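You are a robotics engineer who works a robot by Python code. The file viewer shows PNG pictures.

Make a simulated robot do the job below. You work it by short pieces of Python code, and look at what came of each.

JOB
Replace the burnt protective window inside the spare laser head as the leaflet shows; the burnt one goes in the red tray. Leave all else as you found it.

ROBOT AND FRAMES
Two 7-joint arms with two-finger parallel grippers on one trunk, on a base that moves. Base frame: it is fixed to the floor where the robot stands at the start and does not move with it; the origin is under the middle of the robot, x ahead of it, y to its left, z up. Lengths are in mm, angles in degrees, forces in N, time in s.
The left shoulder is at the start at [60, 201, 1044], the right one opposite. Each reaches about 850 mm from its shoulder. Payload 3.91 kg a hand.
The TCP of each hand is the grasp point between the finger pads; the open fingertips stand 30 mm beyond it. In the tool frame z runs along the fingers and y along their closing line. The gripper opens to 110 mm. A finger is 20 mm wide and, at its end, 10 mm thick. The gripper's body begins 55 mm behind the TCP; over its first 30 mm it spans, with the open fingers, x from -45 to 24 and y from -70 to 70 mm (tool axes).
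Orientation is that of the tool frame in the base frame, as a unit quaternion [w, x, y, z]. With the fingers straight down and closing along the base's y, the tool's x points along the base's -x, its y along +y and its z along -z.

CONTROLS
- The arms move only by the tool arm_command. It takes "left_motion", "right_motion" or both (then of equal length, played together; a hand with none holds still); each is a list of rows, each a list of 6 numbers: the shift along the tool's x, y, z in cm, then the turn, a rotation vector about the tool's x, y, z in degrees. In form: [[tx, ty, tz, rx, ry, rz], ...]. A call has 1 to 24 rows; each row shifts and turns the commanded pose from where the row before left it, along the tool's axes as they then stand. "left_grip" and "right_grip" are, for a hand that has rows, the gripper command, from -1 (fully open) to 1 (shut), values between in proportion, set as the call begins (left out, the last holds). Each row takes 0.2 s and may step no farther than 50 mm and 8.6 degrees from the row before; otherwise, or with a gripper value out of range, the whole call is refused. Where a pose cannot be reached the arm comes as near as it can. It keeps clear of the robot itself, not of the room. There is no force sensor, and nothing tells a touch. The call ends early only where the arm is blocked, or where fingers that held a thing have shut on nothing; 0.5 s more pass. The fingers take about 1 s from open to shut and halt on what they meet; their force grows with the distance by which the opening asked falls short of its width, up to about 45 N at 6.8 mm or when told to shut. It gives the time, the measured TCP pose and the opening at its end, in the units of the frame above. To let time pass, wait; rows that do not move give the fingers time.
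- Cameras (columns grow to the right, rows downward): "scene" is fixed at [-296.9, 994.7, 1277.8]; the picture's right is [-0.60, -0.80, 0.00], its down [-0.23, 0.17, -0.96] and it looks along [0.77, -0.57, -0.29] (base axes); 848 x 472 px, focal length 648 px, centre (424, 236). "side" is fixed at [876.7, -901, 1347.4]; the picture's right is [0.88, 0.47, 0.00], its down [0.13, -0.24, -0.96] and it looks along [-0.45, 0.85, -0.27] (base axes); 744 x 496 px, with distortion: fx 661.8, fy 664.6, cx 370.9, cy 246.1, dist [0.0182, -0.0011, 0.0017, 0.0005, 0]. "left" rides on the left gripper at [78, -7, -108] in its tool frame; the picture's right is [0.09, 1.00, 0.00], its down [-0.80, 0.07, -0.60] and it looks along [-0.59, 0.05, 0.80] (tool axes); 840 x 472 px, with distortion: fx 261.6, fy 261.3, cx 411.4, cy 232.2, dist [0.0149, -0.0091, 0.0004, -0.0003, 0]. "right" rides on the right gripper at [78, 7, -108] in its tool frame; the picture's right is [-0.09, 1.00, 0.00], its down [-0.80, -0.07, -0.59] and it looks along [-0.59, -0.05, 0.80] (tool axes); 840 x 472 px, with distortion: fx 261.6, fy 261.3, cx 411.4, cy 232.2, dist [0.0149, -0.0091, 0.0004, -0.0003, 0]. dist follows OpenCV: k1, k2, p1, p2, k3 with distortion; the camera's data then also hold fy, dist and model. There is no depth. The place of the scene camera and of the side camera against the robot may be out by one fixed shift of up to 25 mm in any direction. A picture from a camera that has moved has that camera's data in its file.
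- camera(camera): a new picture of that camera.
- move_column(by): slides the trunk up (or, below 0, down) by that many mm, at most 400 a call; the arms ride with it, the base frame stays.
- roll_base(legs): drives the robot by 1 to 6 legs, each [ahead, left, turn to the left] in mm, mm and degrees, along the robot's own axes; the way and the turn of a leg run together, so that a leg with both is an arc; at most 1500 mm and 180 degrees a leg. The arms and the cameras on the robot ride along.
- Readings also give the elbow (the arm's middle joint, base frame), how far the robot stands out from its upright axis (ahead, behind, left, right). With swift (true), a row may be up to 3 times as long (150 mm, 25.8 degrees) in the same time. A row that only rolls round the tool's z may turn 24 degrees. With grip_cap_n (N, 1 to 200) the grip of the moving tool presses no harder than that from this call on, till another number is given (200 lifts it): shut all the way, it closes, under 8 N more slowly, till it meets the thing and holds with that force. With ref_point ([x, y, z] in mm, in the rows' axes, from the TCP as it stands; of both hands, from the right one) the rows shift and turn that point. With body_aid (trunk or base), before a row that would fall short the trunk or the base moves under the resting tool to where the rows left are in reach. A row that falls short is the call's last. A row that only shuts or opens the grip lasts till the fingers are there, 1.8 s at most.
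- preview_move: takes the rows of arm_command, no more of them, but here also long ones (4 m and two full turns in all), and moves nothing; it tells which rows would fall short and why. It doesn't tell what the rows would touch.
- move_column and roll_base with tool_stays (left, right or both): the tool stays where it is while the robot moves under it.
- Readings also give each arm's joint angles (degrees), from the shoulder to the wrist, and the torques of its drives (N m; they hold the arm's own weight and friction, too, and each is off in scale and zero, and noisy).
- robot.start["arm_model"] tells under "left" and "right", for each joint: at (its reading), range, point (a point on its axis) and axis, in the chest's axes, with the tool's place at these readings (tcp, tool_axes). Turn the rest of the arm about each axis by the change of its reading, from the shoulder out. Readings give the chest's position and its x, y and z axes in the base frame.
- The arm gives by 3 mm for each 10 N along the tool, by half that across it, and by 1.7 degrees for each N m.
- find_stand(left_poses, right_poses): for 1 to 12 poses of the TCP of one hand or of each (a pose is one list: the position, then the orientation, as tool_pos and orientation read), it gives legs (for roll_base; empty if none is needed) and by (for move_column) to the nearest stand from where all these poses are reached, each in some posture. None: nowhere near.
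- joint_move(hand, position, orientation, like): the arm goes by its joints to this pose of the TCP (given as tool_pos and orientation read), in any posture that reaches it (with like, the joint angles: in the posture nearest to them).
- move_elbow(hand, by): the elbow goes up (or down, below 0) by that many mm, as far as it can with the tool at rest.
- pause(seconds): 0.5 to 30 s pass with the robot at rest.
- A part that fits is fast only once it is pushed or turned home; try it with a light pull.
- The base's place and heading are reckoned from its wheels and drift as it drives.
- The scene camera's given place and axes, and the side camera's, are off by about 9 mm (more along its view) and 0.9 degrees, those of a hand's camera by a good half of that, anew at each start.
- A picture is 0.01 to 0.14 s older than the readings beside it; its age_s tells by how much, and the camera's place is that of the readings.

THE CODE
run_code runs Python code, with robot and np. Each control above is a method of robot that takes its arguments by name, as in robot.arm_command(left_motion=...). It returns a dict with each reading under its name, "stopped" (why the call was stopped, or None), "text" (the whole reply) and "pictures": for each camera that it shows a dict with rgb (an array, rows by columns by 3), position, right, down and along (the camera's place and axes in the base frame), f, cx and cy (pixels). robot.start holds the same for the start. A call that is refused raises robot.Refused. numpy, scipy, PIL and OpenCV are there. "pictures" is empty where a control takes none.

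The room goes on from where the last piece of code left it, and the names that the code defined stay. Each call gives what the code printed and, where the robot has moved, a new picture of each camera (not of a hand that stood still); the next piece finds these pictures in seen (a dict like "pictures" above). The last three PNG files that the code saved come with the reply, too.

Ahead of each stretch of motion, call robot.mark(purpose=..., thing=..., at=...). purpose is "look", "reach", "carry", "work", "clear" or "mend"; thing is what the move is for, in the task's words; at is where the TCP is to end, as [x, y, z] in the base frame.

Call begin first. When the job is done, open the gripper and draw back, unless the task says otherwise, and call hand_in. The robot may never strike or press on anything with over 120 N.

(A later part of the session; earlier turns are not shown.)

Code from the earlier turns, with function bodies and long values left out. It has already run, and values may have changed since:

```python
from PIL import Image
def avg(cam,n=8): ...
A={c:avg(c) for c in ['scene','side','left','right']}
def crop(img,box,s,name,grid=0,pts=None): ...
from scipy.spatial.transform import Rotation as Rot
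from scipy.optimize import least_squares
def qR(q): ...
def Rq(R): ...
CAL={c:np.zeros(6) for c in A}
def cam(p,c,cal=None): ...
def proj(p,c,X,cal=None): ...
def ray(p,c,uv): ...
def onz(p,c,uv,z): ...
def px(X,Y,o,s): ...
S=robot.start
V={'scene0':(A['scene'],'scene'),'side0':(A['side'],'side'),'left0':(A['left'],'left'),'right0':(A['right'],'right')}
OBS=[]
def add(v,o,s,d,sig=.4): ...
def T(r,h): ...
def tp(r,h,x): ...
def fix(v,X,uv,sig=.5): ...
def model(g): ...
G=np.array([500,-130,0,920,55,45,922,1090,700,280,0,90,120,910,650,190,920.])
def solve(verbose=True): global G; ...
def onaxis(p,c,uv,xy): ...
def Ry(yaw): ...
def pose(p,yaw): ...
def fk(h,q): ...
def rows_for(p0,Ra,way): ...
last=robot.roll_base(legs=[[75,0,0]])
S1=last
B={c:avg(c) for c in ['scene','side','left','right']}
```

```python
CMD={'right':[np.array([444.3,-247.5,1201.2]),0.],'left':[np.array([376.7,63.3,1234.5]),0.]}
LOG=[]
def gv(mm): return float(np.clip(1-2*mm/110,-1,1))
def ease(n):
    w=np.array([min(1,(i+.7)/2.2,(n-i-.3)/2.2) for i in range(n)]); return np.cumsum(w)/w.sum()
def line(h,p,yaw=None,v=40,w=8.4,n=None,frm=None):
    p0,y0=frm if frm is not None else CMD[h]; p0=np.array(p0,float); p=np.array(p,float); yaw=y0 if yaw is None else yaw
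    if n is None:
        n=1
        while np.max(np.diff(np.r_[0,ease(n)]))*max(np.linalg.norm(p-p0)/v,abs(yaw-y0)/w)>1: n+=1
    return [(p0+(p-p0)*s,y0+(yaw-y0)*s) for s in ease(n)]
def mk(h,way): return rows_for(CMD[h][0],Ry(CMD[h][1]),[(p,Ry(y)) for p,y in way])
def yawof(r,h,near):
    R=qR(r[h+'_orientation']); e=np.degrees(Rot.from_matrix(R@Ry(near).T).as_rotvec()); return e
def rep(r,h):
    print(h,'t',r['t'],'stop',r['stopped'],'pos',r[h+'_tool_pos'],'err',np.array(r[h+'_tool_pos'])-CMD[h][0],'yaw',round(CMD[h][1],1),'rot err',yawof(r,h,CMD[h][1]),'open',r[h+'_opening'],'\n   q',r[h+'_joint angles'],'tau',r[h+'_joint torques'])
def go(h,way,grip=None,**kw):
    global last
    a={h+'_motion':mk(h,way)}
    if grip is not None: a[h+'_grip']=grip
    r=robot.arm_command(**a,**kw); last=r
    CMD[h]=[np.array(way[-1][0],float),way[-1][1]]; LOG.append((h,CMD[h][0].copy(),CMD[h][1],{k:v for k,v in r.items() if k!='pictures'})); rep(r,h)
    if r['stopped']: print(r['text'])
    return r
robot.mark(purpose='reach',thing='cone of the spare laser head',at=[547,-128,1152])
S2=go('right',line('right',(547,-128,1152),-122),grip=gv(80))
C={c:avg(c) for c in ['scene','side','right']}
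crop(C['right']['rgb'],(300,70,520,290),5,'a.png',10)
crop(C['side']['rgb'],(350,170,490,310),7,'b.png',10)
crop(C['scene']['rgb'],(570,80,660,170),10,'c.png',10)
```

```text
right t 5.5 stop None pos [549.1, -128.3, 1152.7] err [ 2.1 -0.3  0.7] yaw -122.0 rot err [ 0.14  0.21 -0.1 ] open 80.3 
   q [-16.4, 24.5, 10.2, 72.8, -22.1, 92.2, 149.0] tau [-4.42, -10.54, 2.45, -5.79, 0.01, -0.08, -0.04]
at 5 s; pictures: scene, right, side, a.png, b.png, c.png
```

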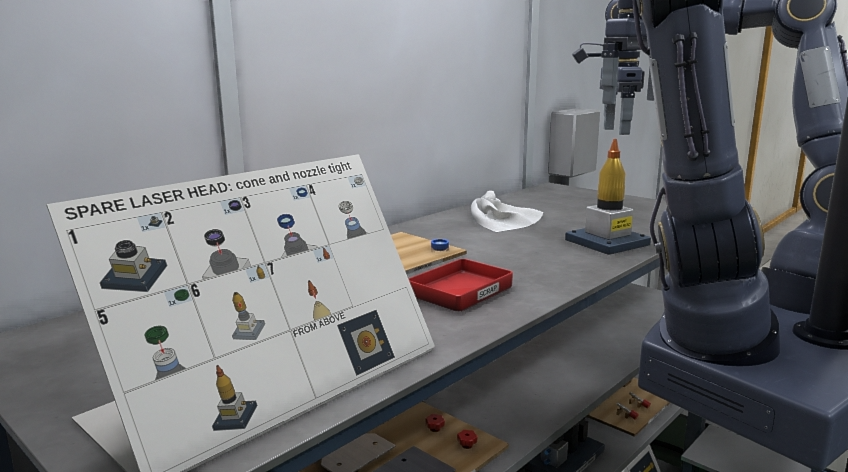

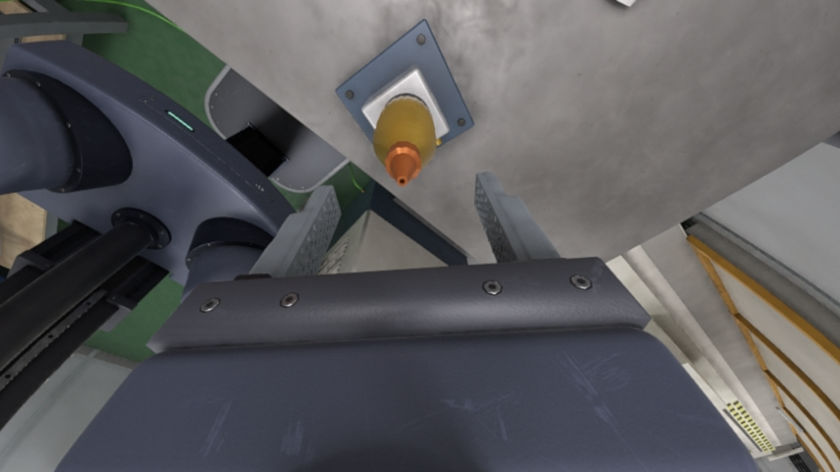

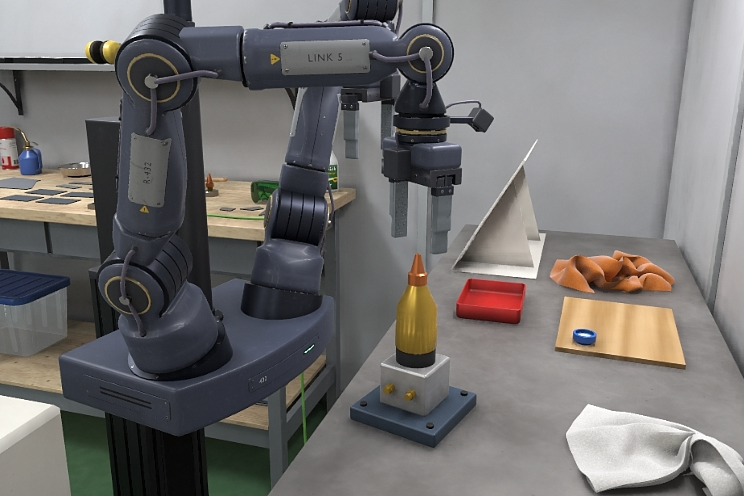

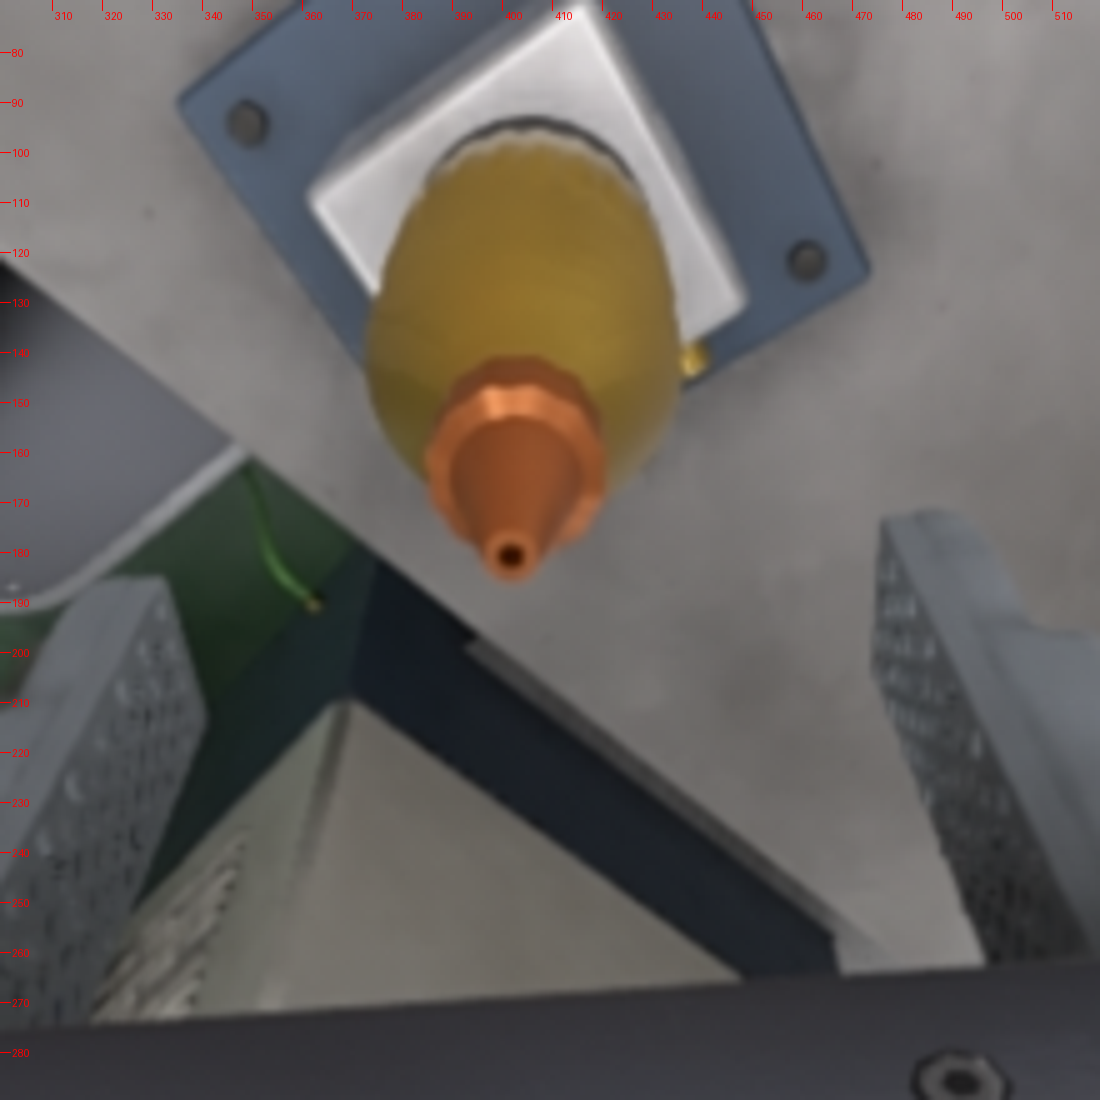

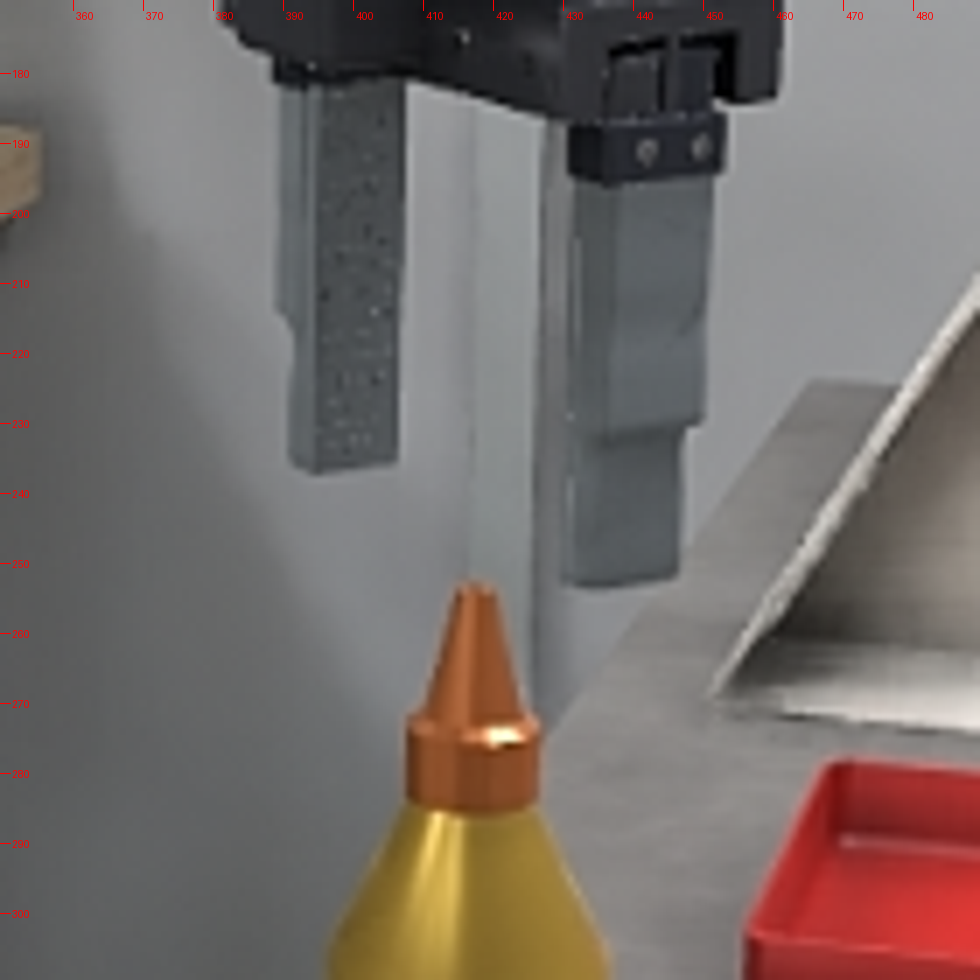

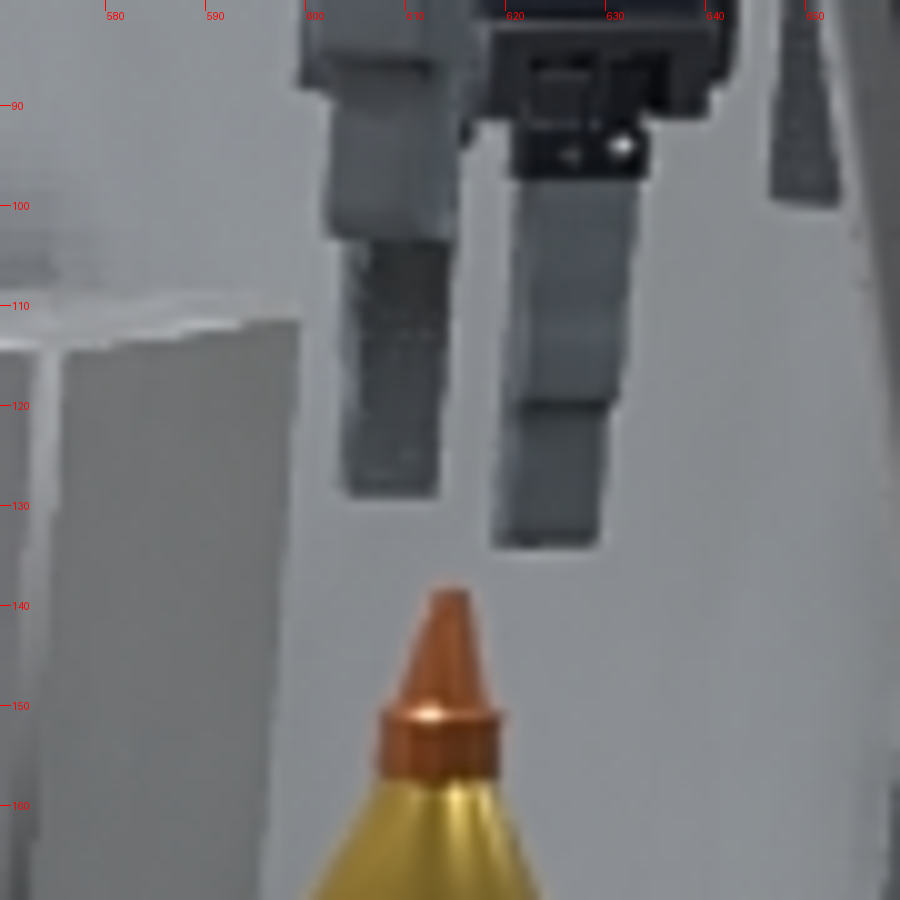

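```python
NOM={}
for h,sg in (('right',1),('left',-1)):
    Rn=np.array([[-.0885*sg,.996,0],[-.8015,-.0712*sg,-.5938],[-.5914,-.0525*sg,.8046]]).T; U,_,Vt=np.linalg.svd(Rn); NOM[h]=(np.array([78,7*sg,-108.]),U@Vt)
INTR={c:{k:A[c][k] for k in A[c] if k in('f','fy','cx','cy','dist')} for c in A}
def hview(h,o,R):
    Rc=R@NOM[h][1]; return dict(INTR[h],position=o+R@NOM[h][0],right=Rc[:,0],down=Rc[:,1],along=Rc[:,2])
def fromcam(p,h):
    Rc=np.array([p['right'],p['down'],p['along']]).T; U,_,Vt=np.linalg.svd(Rc); R=U@Vt@NOM[h][1].T; return p['position']-R@NOM[h][0],R
ST={}
def state(n,h,r,p=None):
    m=[T(r,h)]+([fromcam(p,h)] if p is not None else []); ST[n]=dict(h=h,m=m,d=np.zeros(6))
def spose(n,d=None):
    s=ST[n]; d=s['d'] if d is None else d; return s['m'][0][0]+d[:3],Rot.from_rotvec(np.radians(d[3:])).as_matrix()@s['m'][0][1]
for h in ('left','right'): state(h+'0',h,S,A[h]); state(h+'1',h,S1,B[h])
state('right2','right',S2,C['right']); print(ST['right2']['m'][1][0])
O2=[]  # (view, point spec, uv, sigma); view: 'scene','side' or state ; point: name or (state, tool xyz)
for v,n,uv,s in OBS:
    if (v,n)!=('left0','p01'): O2.append((v[:-1] if v[:-1] in('scene','side') else v,n,uv,s*(.6 if n[0]=='b' else 1)))
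def ob(v,o,s,L,sig=.35):
    for n,(X,Y) in (L.items() if isinstance(L,dict) else L): O2.append((v,n,px(X,Y,o,s),sig))
def ft(st,sg,op): return (st,(0,sg*(op/2+5),30))
ob('side',(170,50),7,[(ft('right0',-1,110),(323,1192.5)),(ft('right0',1,110),(752,1061)),(ft('left0',-1,110),(991.5,736)),(ft('left0',1,110),(1253.5,678))])
ob('scene',(620,0),9,[(ft('left0',1,110),(256,962.5)),(ft('left0',-1,110),(648.5,924.5))])
ob('side',(220,50),7,[(ft('right1',-1,110),(344,1245)),(ft('right1',1,110),(741,1101)),(ft('left1',-1,110),(926,756)),(ft('left1',1,110),(1169,696))])
ob('side',(350,170),7,[(ft('right2',-1,80),(344,463)),(ft('right2',1,80),(620,578))],.25)
ob('scene',(570,80),10,[(ft('right2',1,80),(389,495)),(ft('right2',-1,80),(545,545))],.25)
def corners(st,op,o,s,uvs,sig=1):
    ob(st,o,s,[((st,(a*10,b*op/2,30)),uv) for (a,b),uv in zip([(1,-1),(-1,-1),(1,1),(-1,1)],uvs) if uv is not None],sig)
corners('right0',110,(250,160),5,[(288,138),(337,278),(1268,55),(1252,205)])
corners('left0',110,(250,160),5,[(312,100),(332,255),(1285,182),(1240,315)])
corners('right2',80,(300,70),5,[(164,576),(208,720),(882,518),(870,668)])
ob('right2',(300,70),5,dict(tip=(511,556),b01=(247,125),b10=(808,261)),.3); ob('right2',(300,70),5,dict(p01=(177,105),p10=(872,271)),.5)
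def solve(verbose=False):
    global G
    cs=list(CAL); ss=list(ST); nG=len(G)
    def res(x,pr=False):
        cal={c:x[6*i:6*i+6] for i,c in enumerate(cs)}; M=model(x[24:24+nG]); r=[]
        P={n:spose(n,x[24+nG+6*i:30+nG+6*i]) for i,n in enumerate(ss)}
        by={}
        for v,n,uv,s in O2: by.setdefault(v,[]).append((M[n] if isinstance(n,str) else P[n[0]][0]+P[n[0]][1]@np.array(n[1]),uv,s,n))
        for v,L in by.items():
            pc=(A[v],v) if v in('scene','side') else (hview(ST[v]['h'],*P[v]),ST[v]['h'])
            e=proj(*pc,np.array([l[0] for l in L]),cal)-np.array([l[1] for l in L]); r+=list((e/np.array([l[2] for l in L])[:,None]).ravel())
            if pr: print(v,[(l[3],a.round(1).tolist()) for l,a in zip(L,e) if np.abs(a).max()>1.3*l[2]])
        for c in cs: r+=list(cal[c]/(np.array([15,15,15,.7,.7,.7]) if c in('scene','side') else np.array([3,3,4,.4,.4,.4])))
        for n in ss:
            for o,R in ST[n]['m']: r+=list((P[n][0]-o)/.8)+list(np.degrees(Rot.from_matrix(P[n][1]@R.T).as_rotvec())/.1)
        return np.array(r)
    s=least_squares(res,np.concatenate([CAL[c] for c in cs]+[G]+[ST[n]['d'] for n in ss]),loss='soft_l1',f_scale=2)
    for i,c in enumerate(cs): CAL[c]=s.x[6*i:6*i+6]
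    for i,n in enumerate(ss): ST[n]['d']=s.x[24+nG+6*i:30+nG+6*i]
    G=s.x[24:24+nG]; sd=np.sqrt(np.diag(np.linalg.inv(s.jac.T@s.jac))); res(s.x,True)
    print(CAL); print('G',G); print('sd',sd[24:24+nG])
solve()
o,R=spose('right2'); print(o,np.degrees(Rot.from_matrix(R@Ry(-122).T).as_rotvec()),model(G)['tip']-o)
print(fk('right',S2['right_joint angles'])[0],S2['chest position'],S2['chest axes'],S2['trunk travel left (down, up)'])
```

```text
[ 546.52 -128.38 1152.36]
side []
scene []
right0 []
left0 [(('left0', (-10, 55.0, 30)), [-1.5, 1.0])]
right1 [('w11', [-0.8, -0.3])]
left1 [('p00', [-0.3, -0.7])]
right2 []
{'scene': array([ -5.28, -11.22, -17.46,   0.32,   0.13,   0.17]), 'side': array([ 5.32, -5.89, 15.94, -0.03,  0.36, -0.13]), 'left': array([ 0.22, -2.08,  2.99, -0.19,  0.31, -0.03]), 'right': array([ 3.42,  2.8 ,  5.06, -0.21,  0.07,  0.2 ])}
G [ 545.85 -126.25   -5.01  899.3    63.47   50.59  903.72 1108.65  751.03  312.07    8.47   99.15  130.23  889.17  710.34  208.83  905.89]
sd [0.5  0.5  0.13 0.84 0.19 0.13 0.8  0.56 1.07 1.56 0.16 0.37 0.63 1.07 1.03 1.32 1.11]
[ 546.79 -129.03 1152.67] [ 0.12  0.22 -0.15] [ -0.93   2.78 -44.02]
[ 470.82 -127.84  109.74] [75.1, -0.1, 1044.6] [[1.0, -0.0003, -0.0015], [0.0003, 1.0, 0.0001], [0.0015, -0.0001, 1.0]] [-488.0, 102.0]
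at 5 s; pictures: none, as the robot has not moved
```

```python
HR=np.array([546.1,-125.5])
robot.mark(purpose='reach',thing='cone of the spare laser head',at=[546,-125.5,1056])
S3=go('right',line('right',(*HR,1056),-135,v=25))
D={c:avg(c) for c in ['scene','side','right']}
crop(D['right']['rgb'],(300,20,520,290),5,'a.png',10)
crop(D['side']['rgb'],(350,230,490,370),7,'b.png',10)
crop(D['scene']['rgb'],(570,120,660,210),10,'c.png',10)
```

```text
right t 7.8 stop None pos [546.5, -125.7, 1057.5] err [ 0.4 -0.2  1.5] yaw -135.0 rot err [-0.09  0.21  0.13] open 80.3 
   q [-13.8, 26.4, 8.1, 87.1, -22.9, 75.6, 163.7] tau [-4.66, -11.65, 2.41, -5.54, 0.07, -0.01, -0.03]
at 8 s; pictures: scene, right, side, a.png, b.png, c.png
```

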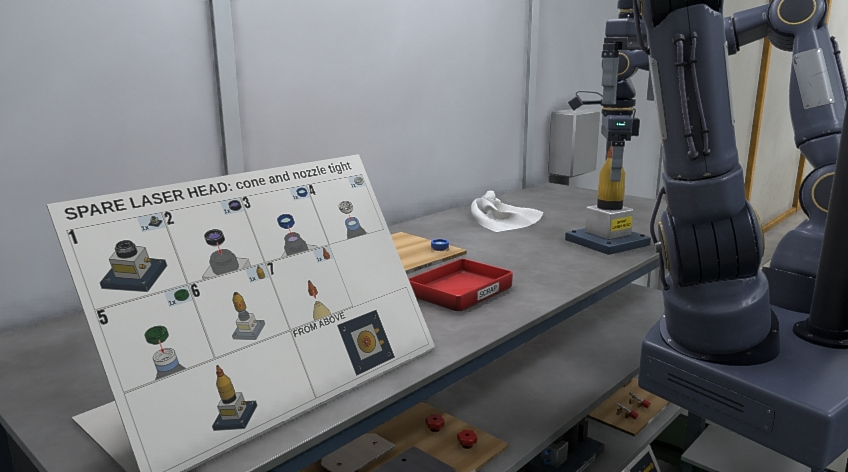

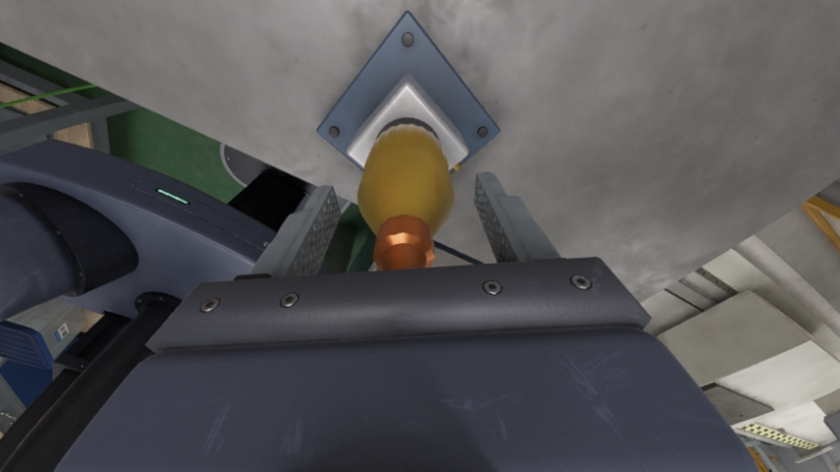

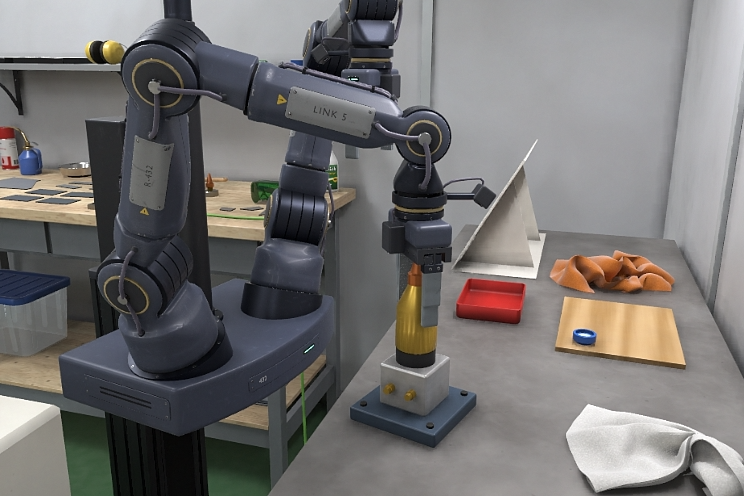

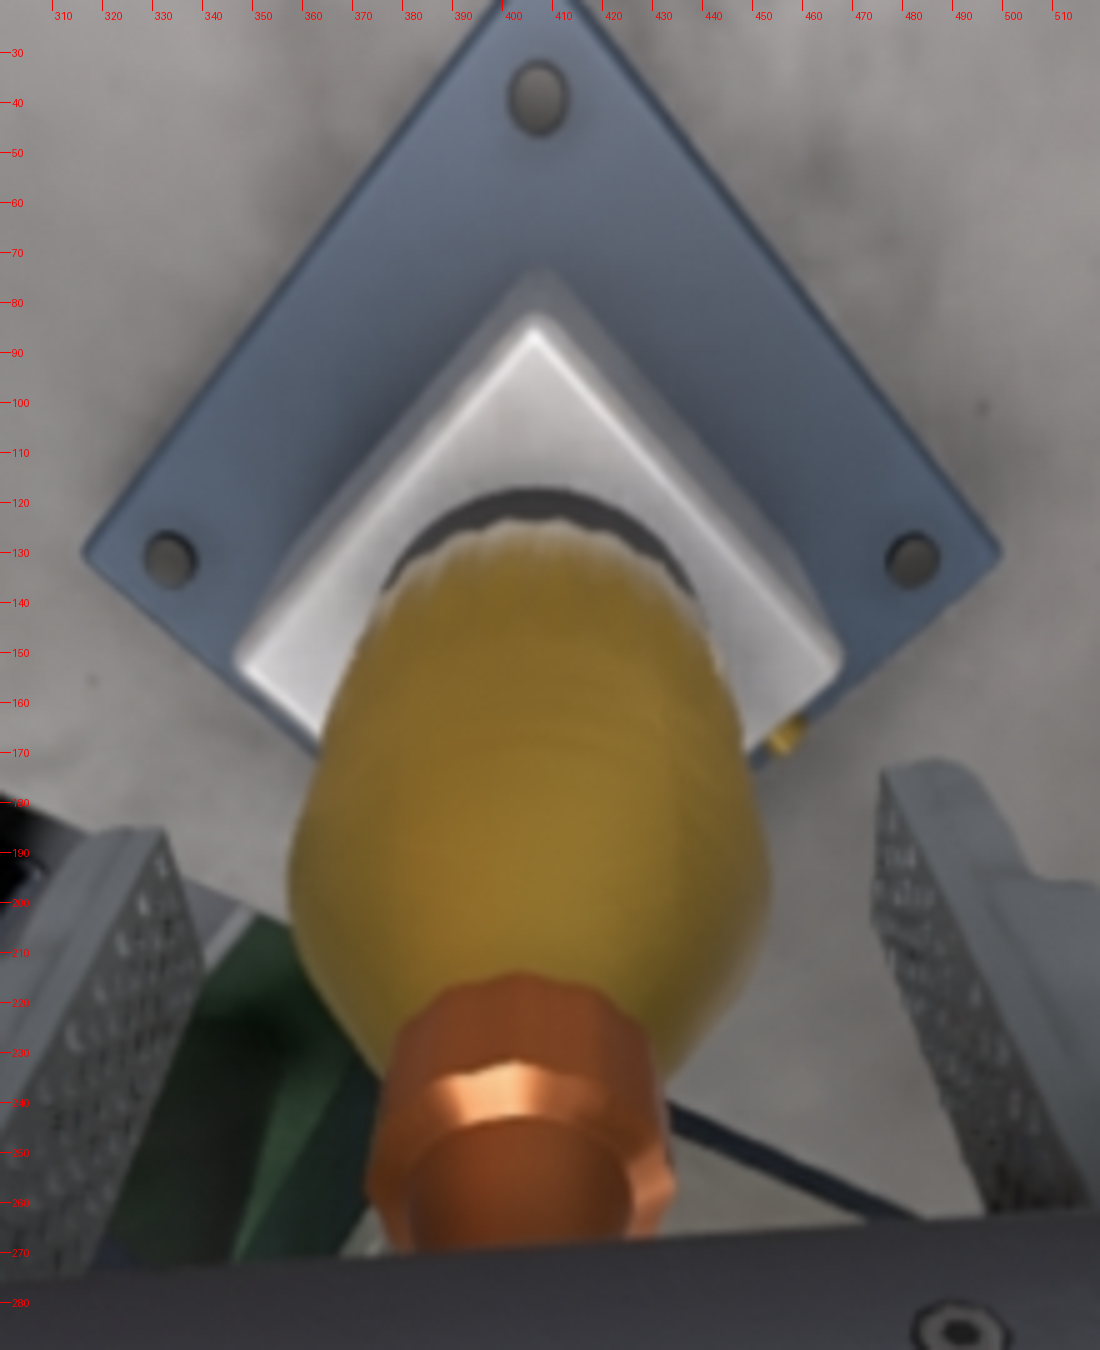

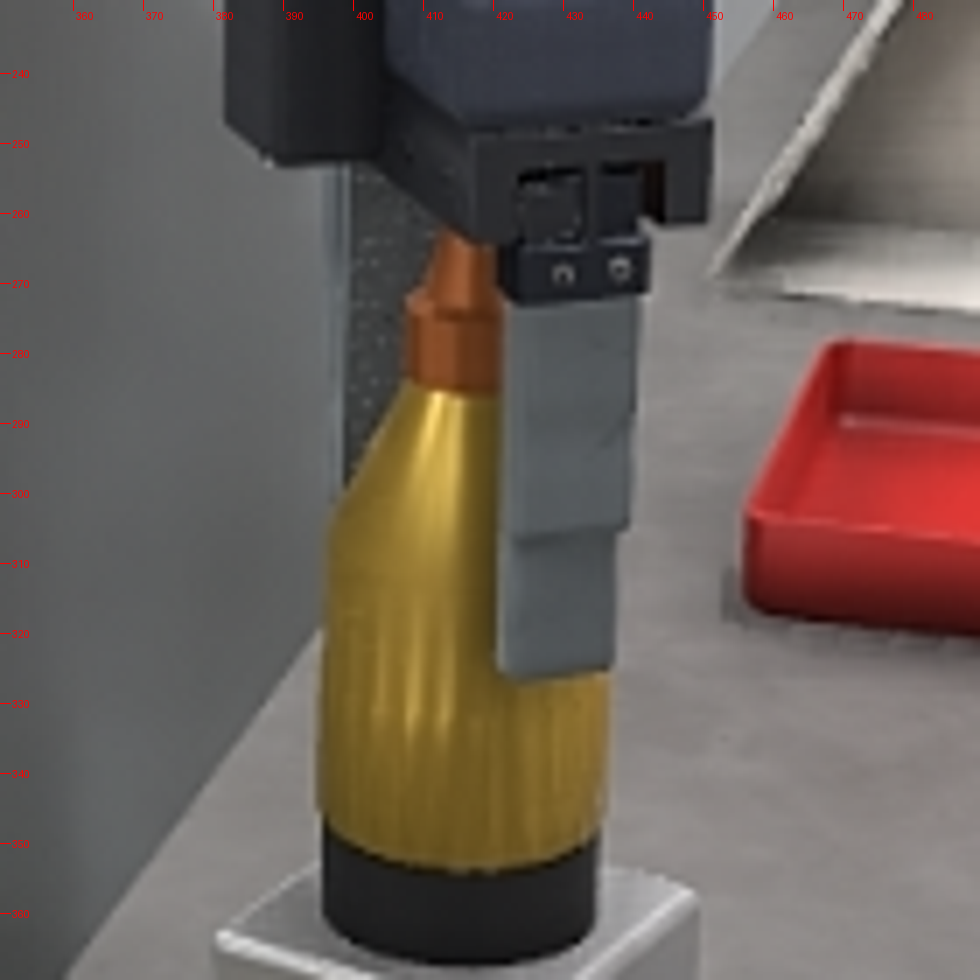

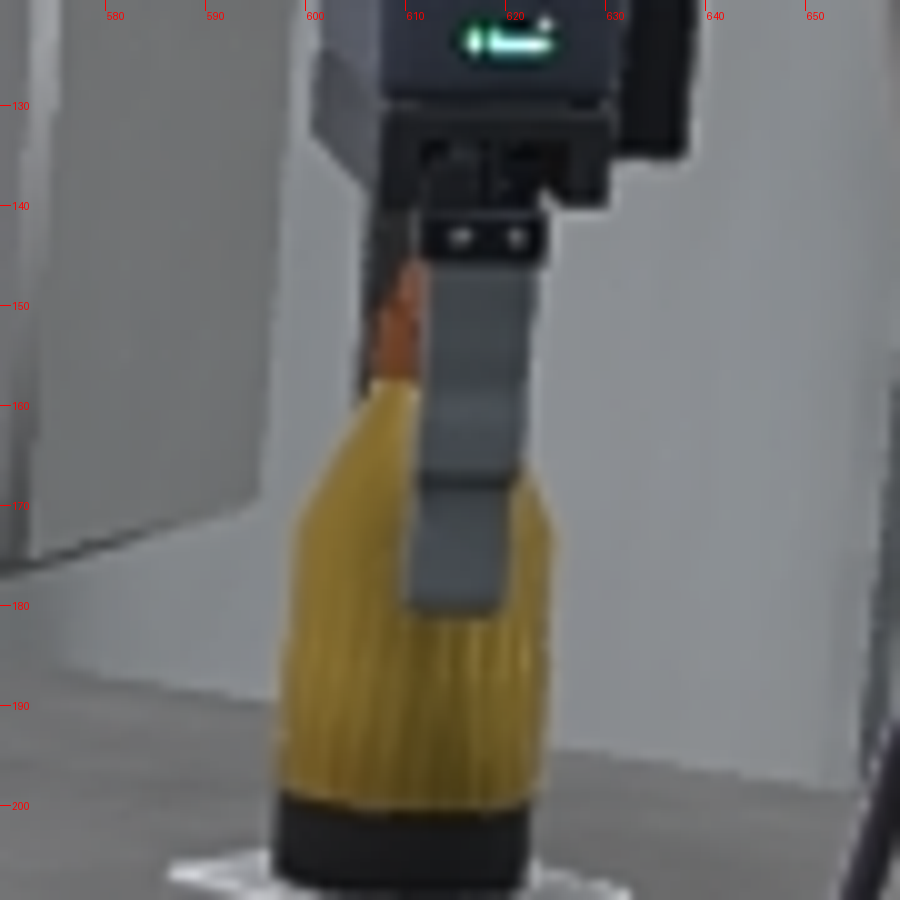

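```python
state('right3','right',S3,D['right'])
ob('right3',(300,20),5,dict(b01=(170,563),b10=(914,563),b11=(538,100)),.3); ob('right3',(300,20),5,dict(p01=(80,553),p10=(1004,554)),.5)
ob('side',(350,230),7,[(ft('right3',1,80),(555,670))],.25)
ob('scene',(570,120),10,[(ft('right3',-1,80),(456,613))],.25)
solve()
o,R=spose('right3'); print(o,np.degrees(Rot.from_matrix(R@Ry(-135).T).as_rotvec()),model(G)['tip']-o, 'in tool',R.T@(np.array([*G[:2],1031])-o))
def circ(c,r,n=60): 
    a=np.linspace(0,2*np.pi,n,endpoint=False); return np.array(c)+r*np.stack([np.cos(a),np.sin(a),0*a],1)
pv=hview('right',o,R)
crop(D['right']['rgb'],(300,90,520,290),6,'a.png',10,np.vstack([proj(pv,'right',circ([*G[:2],z],r)) for z,r in [(1036.5,26.5),(1068,12.4),(1081,12.4),(981,27.7),(960,26.3)]]))
```

```text
side []
scene [(('right3', (0, -45.0, 30)), [-0.4, -0.0])]
right0 []
left0 [(('left0', (-10, 55.0, 30)), [-1.4, 1.0])]
right1 [('w11', [-0.7, -0.3])]
left1 [('p00', [-0.3, -0.8])]
right2 []
right3 []
{'scene': array([ -5.13, -11.33, -14.94,   0.34,   0.16,   0.18]), 'side': array([ 4.83, -5.87, 17.34, -0.01,  0.38, -0.12]), 'left': array([ 0.4 , -2.15,  3.09, -0.21,  0.24, -0.03]), 'right': array([ 3.5 ,  2.8 ,  4.67, -0.22,  0.04,  0.2 ])}
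G [ 545.72 -126.52   -5.06  899.9    63.42   50.48  904.35 1108.84  750.69  311.13    8.45   98.98  130.03  889.81  710.03  208.08  906.51]
sd [0.4  0.41 0.12 0.67 0.17 0.11 0.63 0.52 0.97 1.36 0.15 0.35 0.61 0.91 0.93 1.17 0.96]
[ 545.44 -126.21 1057.51] [-0.01  0.19  0.13] [ 0.28 -0.31 51.33] in tool [ 0.04  0.47 26.51]
at 8 s; pictures: a.png
```

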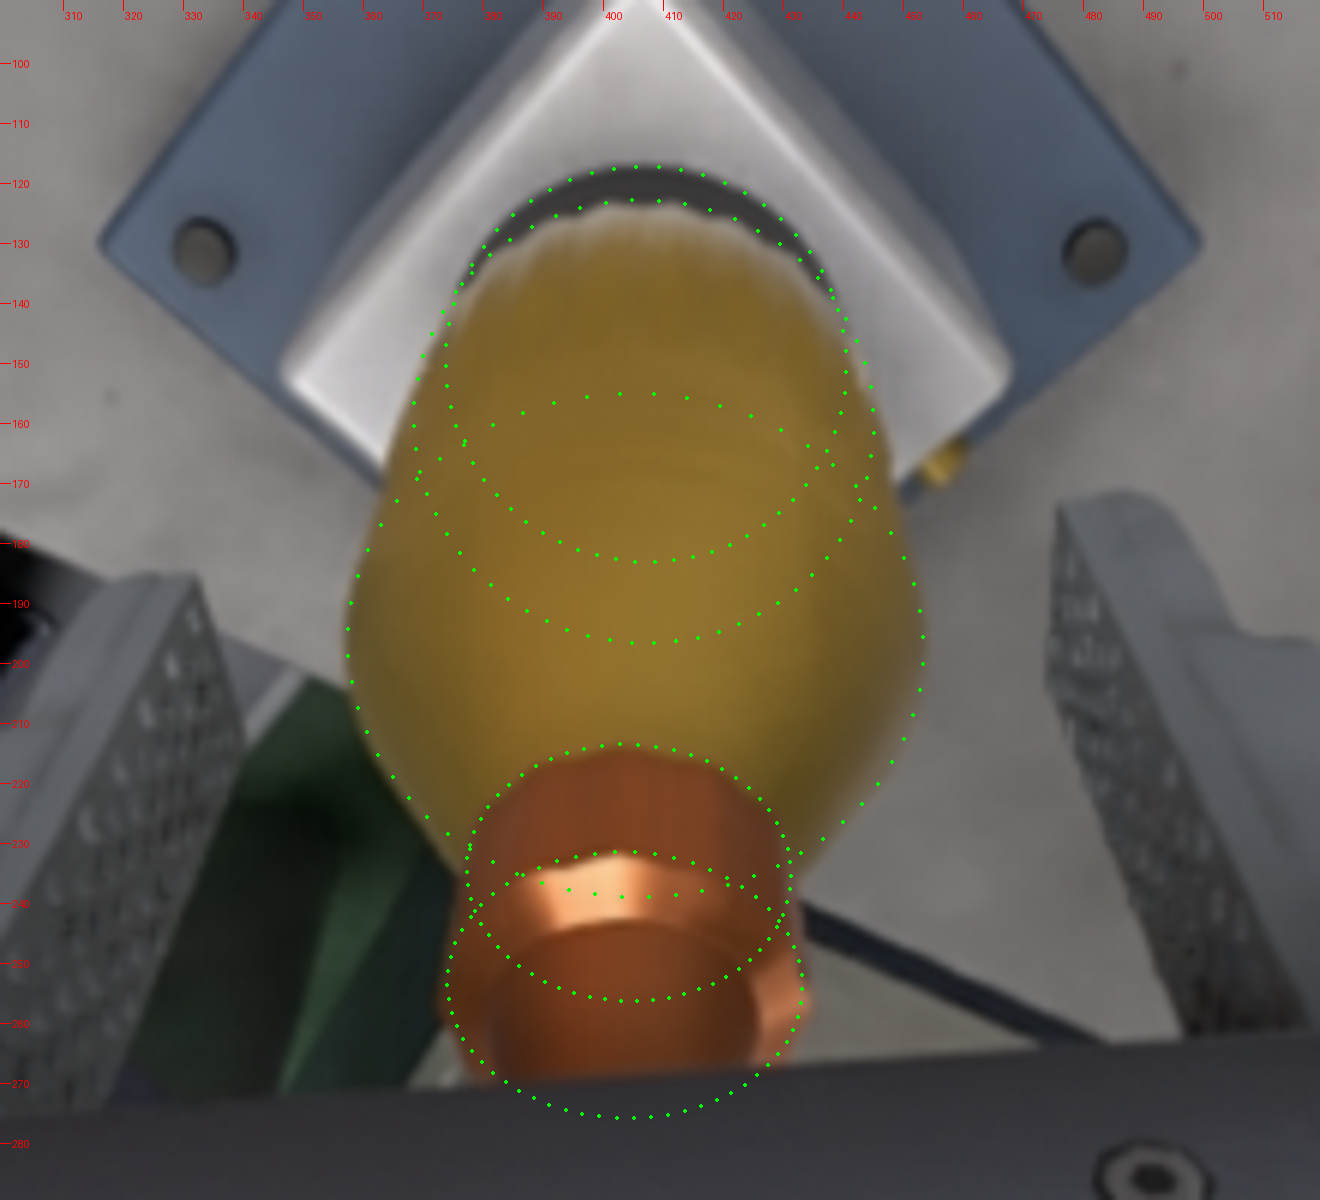

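```python
HR=np.array([546.4,-125.8])
robot.mark(purpose='reach',thing='cone of the spare laser head',at=[546.4,-125.8,1055])
S4=go('right',[(np.array([*HR,1055]),-135)]*3,grip=1)
E0={c:avg(c) for c in ['side','right']}
robot.mark(purpose='work',thing='cone of the spare laser head (unscrew)',at=[546.4,-125.8,1056])
S5=go('right',line('right',(*HR,1055.8),-25))
E1={c:avg(c) for c in ['side','right']}
def multi(L,box,s,name):
    ims=[Image.fromarray(i['rgb'] if isinstance(i,dict) else i).crop(box) for i in L]; ims=[i.resize((i.width*s,i.height*s),Image.BICUBIC) for i in ims]
    Image.fromarray(np.hstack([np.array(i) for i in ims])).save(name)
multi([E0['right'],E1['right']],(330,100,490,280),5,'a.png'); multi([E0['side'],E1['side']],(370,250,460,380),8,'b.png')
```

```text
right t 9.1 stop None pos [547.4, -125.5, 1056.5] err [1.  0.3 1.5] yaw -135 rot err [ 0.06  0.15 -0.08] open 54.3 
   q [-13.9, 26.5, 7.9, 87.0, -22.9, 75.5, 164.0] tau [-4.1, -12.03, 2.43, -5.19, 0.1, 0.23, -0.06]
right t 12.5 stop None pos [547.0, -125.5, 1057.0] err [0.6 0.3 1.2] yaw -25.0 rot err [ 0.    0.   -0.41] open 54.3 
   q [0.5, 28.7, 28.9, 87.1, -32.1, 79.1, 61.3] tau [-4.83, -11.79, 4.0, -5.68, 0.06, -0.32, -0.09]
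at 12 s; pictures: scene, right, side, a.png, b.png
```

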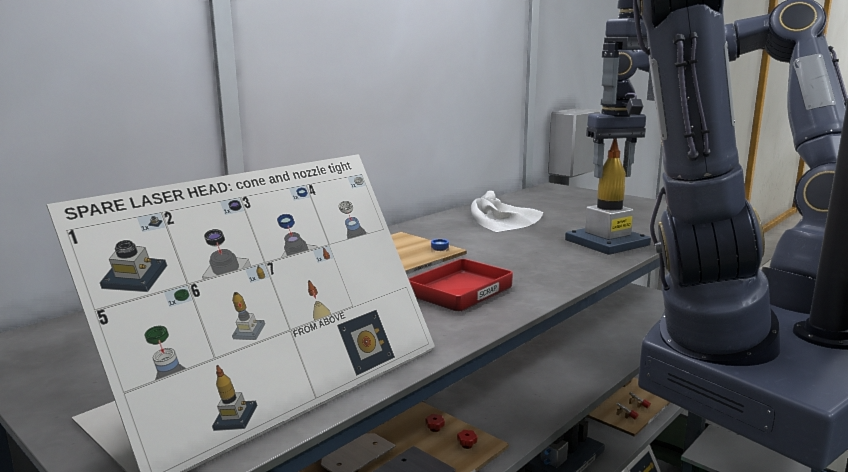

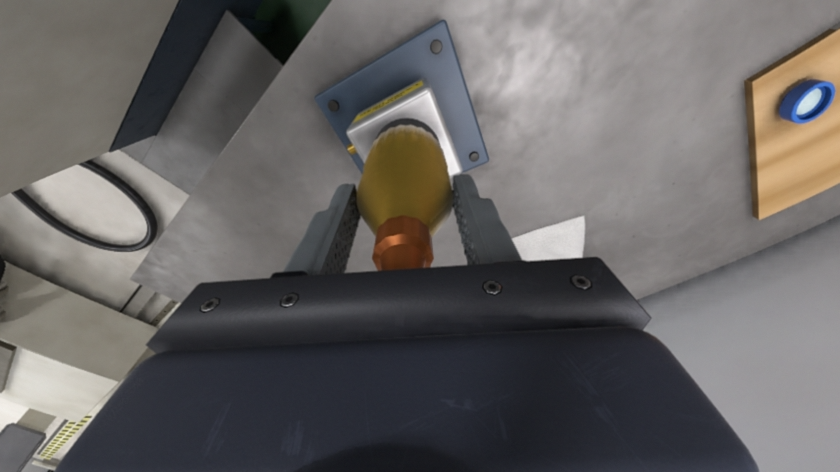

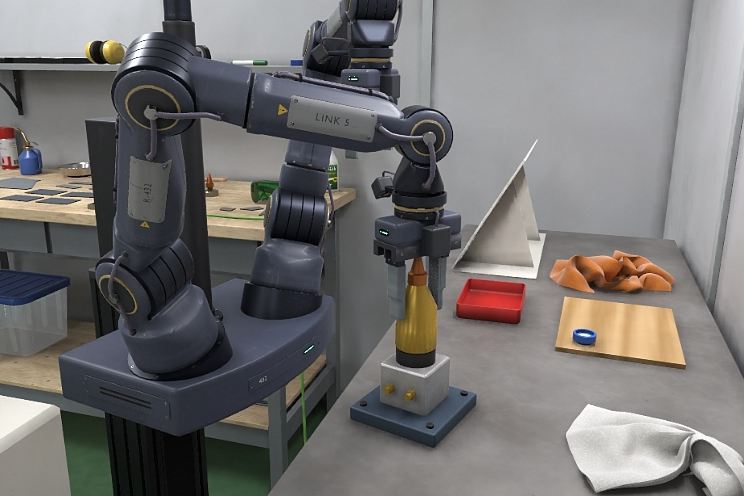

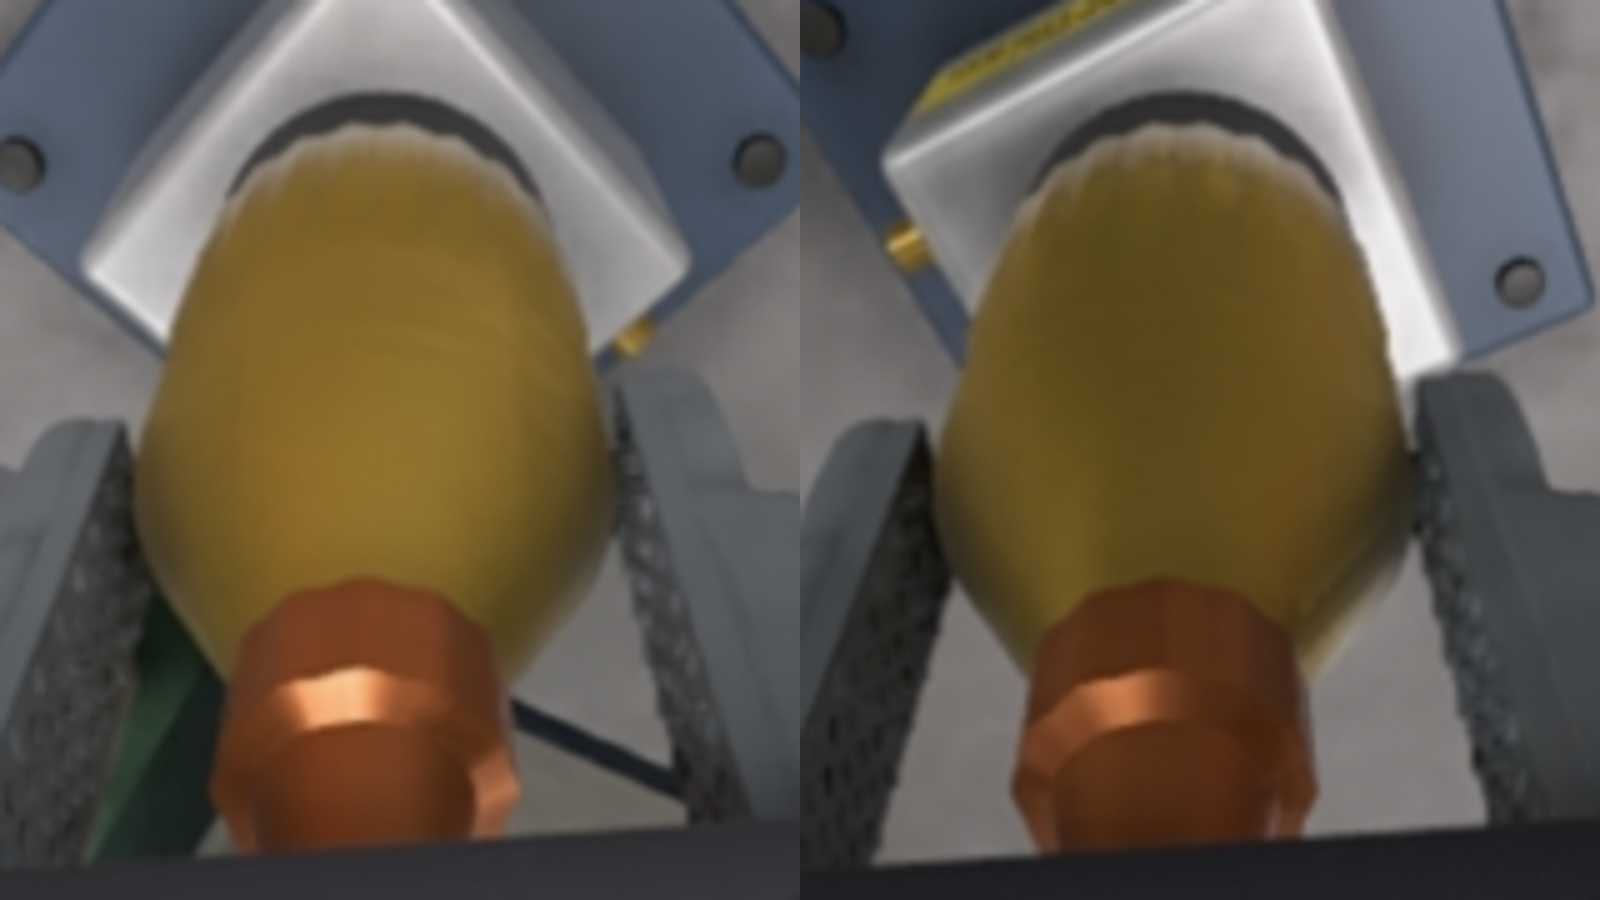

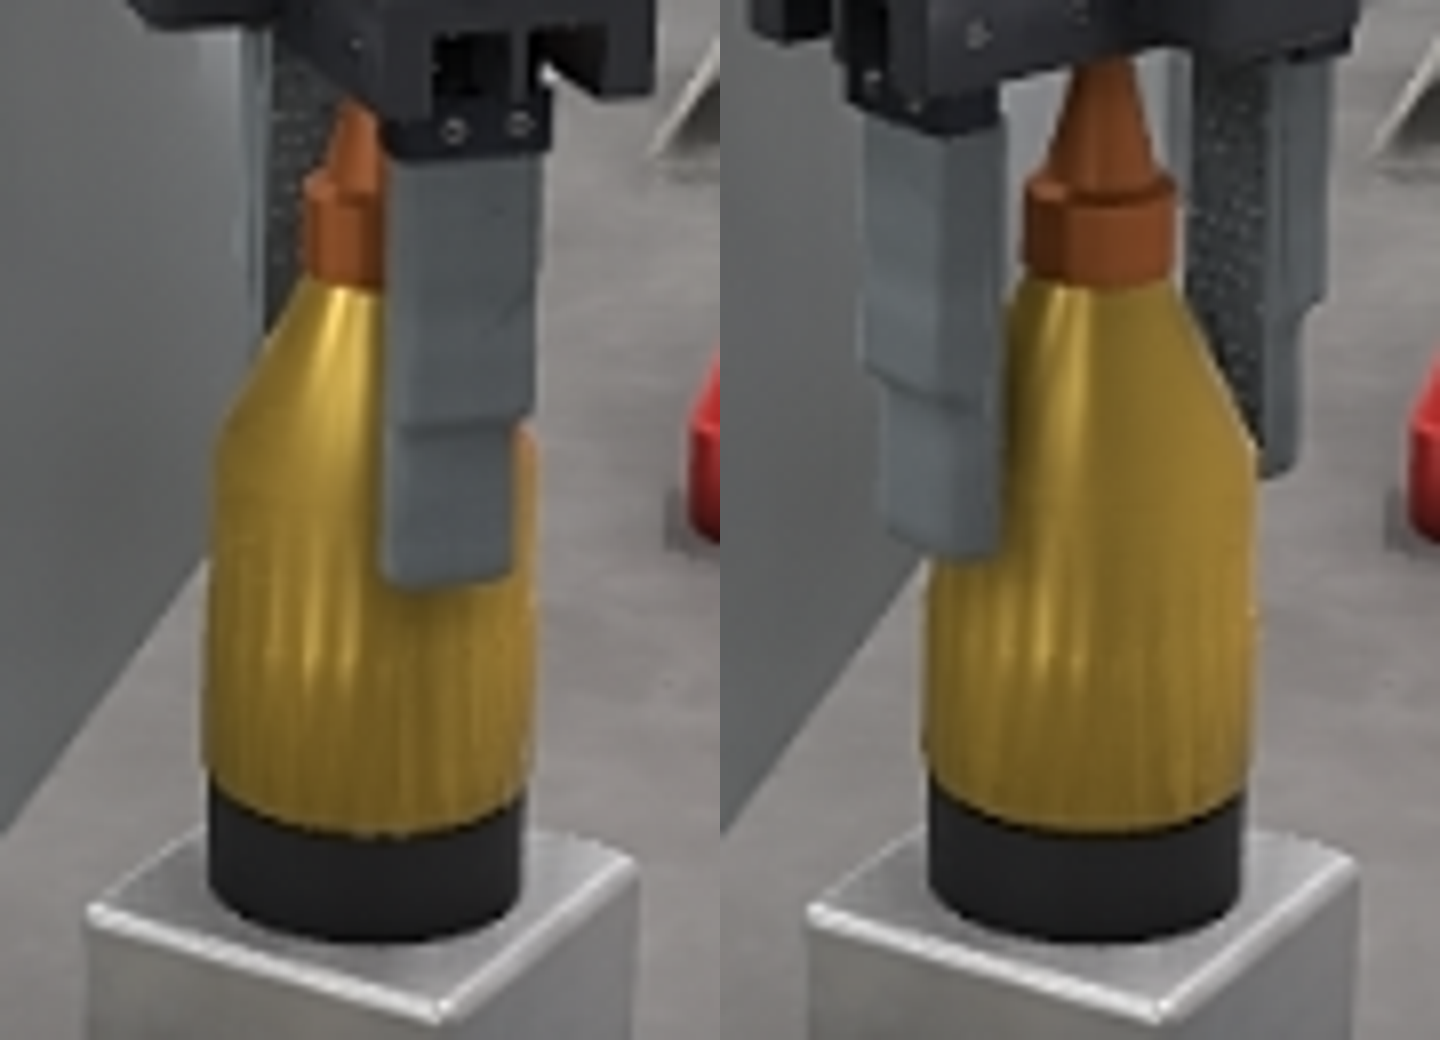

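```python
def edge(p):
    g=p['rgb'][:,:,0].astype(float)[:,406:425].mean(1)
    lo=g[360:364].mean(); i=359
    while g[i]<lo+35: i-=1
    hi=g[i-6:i-2].mean(); seg=g[i-3:i+5]; return i-3.5+((seg-lo)/(hi-lo)).sum()
e0=edge(A['side'])
k=1/(proj(A['side'],'side',[556,-152,981])[0,1]-proj(A['side'],'side',[556,-152,982])[0,1]); 
def rise(p=None): return round((e0-edge(avg('side',4) if p is None else p))*k,2)
print(k,[rise(p['side']) for p in (B,C,D,E0,E1)])
print(robot.preview_move(right_motion=mk('right',[((*HR,1056),50),((*HR,1056),120),((*HR,1057),195),((*HR,1057),205),((*HR,1057),215),((*HR,1057),230)]))['text'])
```

```text
1.4088017721692967 [np.float64(-0.03), np.float64(-0.01), np.float64(0.01), np.float64(0.01), np.float64(0.78)]
every row is in reach
at 12 s; pictures: scene, side
```

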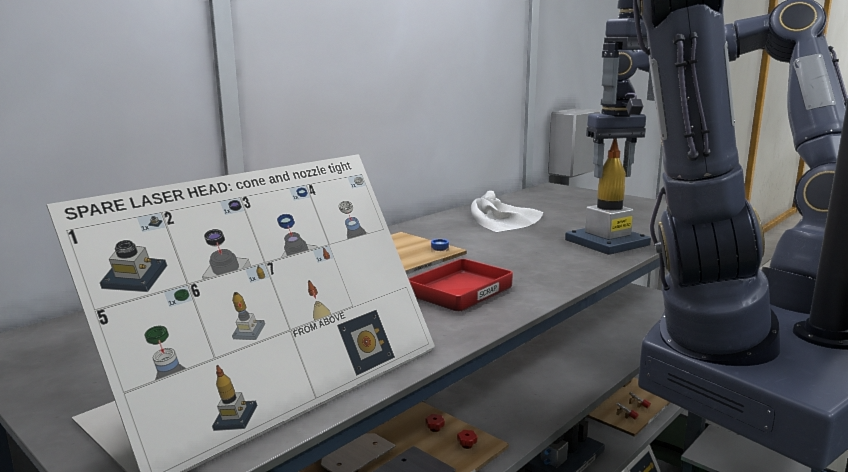

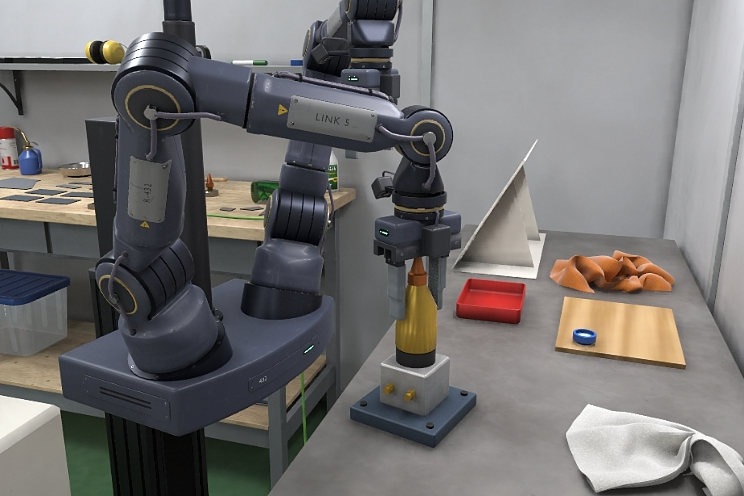

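```python
robot.mark(purpose='work',thing='cone of the spare laser head (unscrew)',at=[546.4,-125.8,1059])
try:
    S6=go('right',line('right',(*HR,1058.8),198,w=17))
    E2={c:avg(c) for c in ['side','right']}; print(rise(E2['side']))
    multi([E0['right'],E2['right']],(330,100,490,280),5,'a.png'); multi([E0['side'],E2['side']],(370,250,460,380),8,'b.png')
except robot.Refused as e: print('refused',e)
```

```text
right t 15.8 stop None pos [546.9, -124.9, 1058.4] err [ 0.5  0.9 -0.4] yaw 198.0 rot err [ 0.13 -0.1  -0.05] open 54.3 
   q [22.8, 44.1, 70.2, 87.2, -54.5, 93.9, -146.4] tau [-4.89, -15.81, 7.03, -4.6, -0.2, 0.56, -0.06]
1.8
at 16 s; pictures: scene, right, side, a.png, b.png
```

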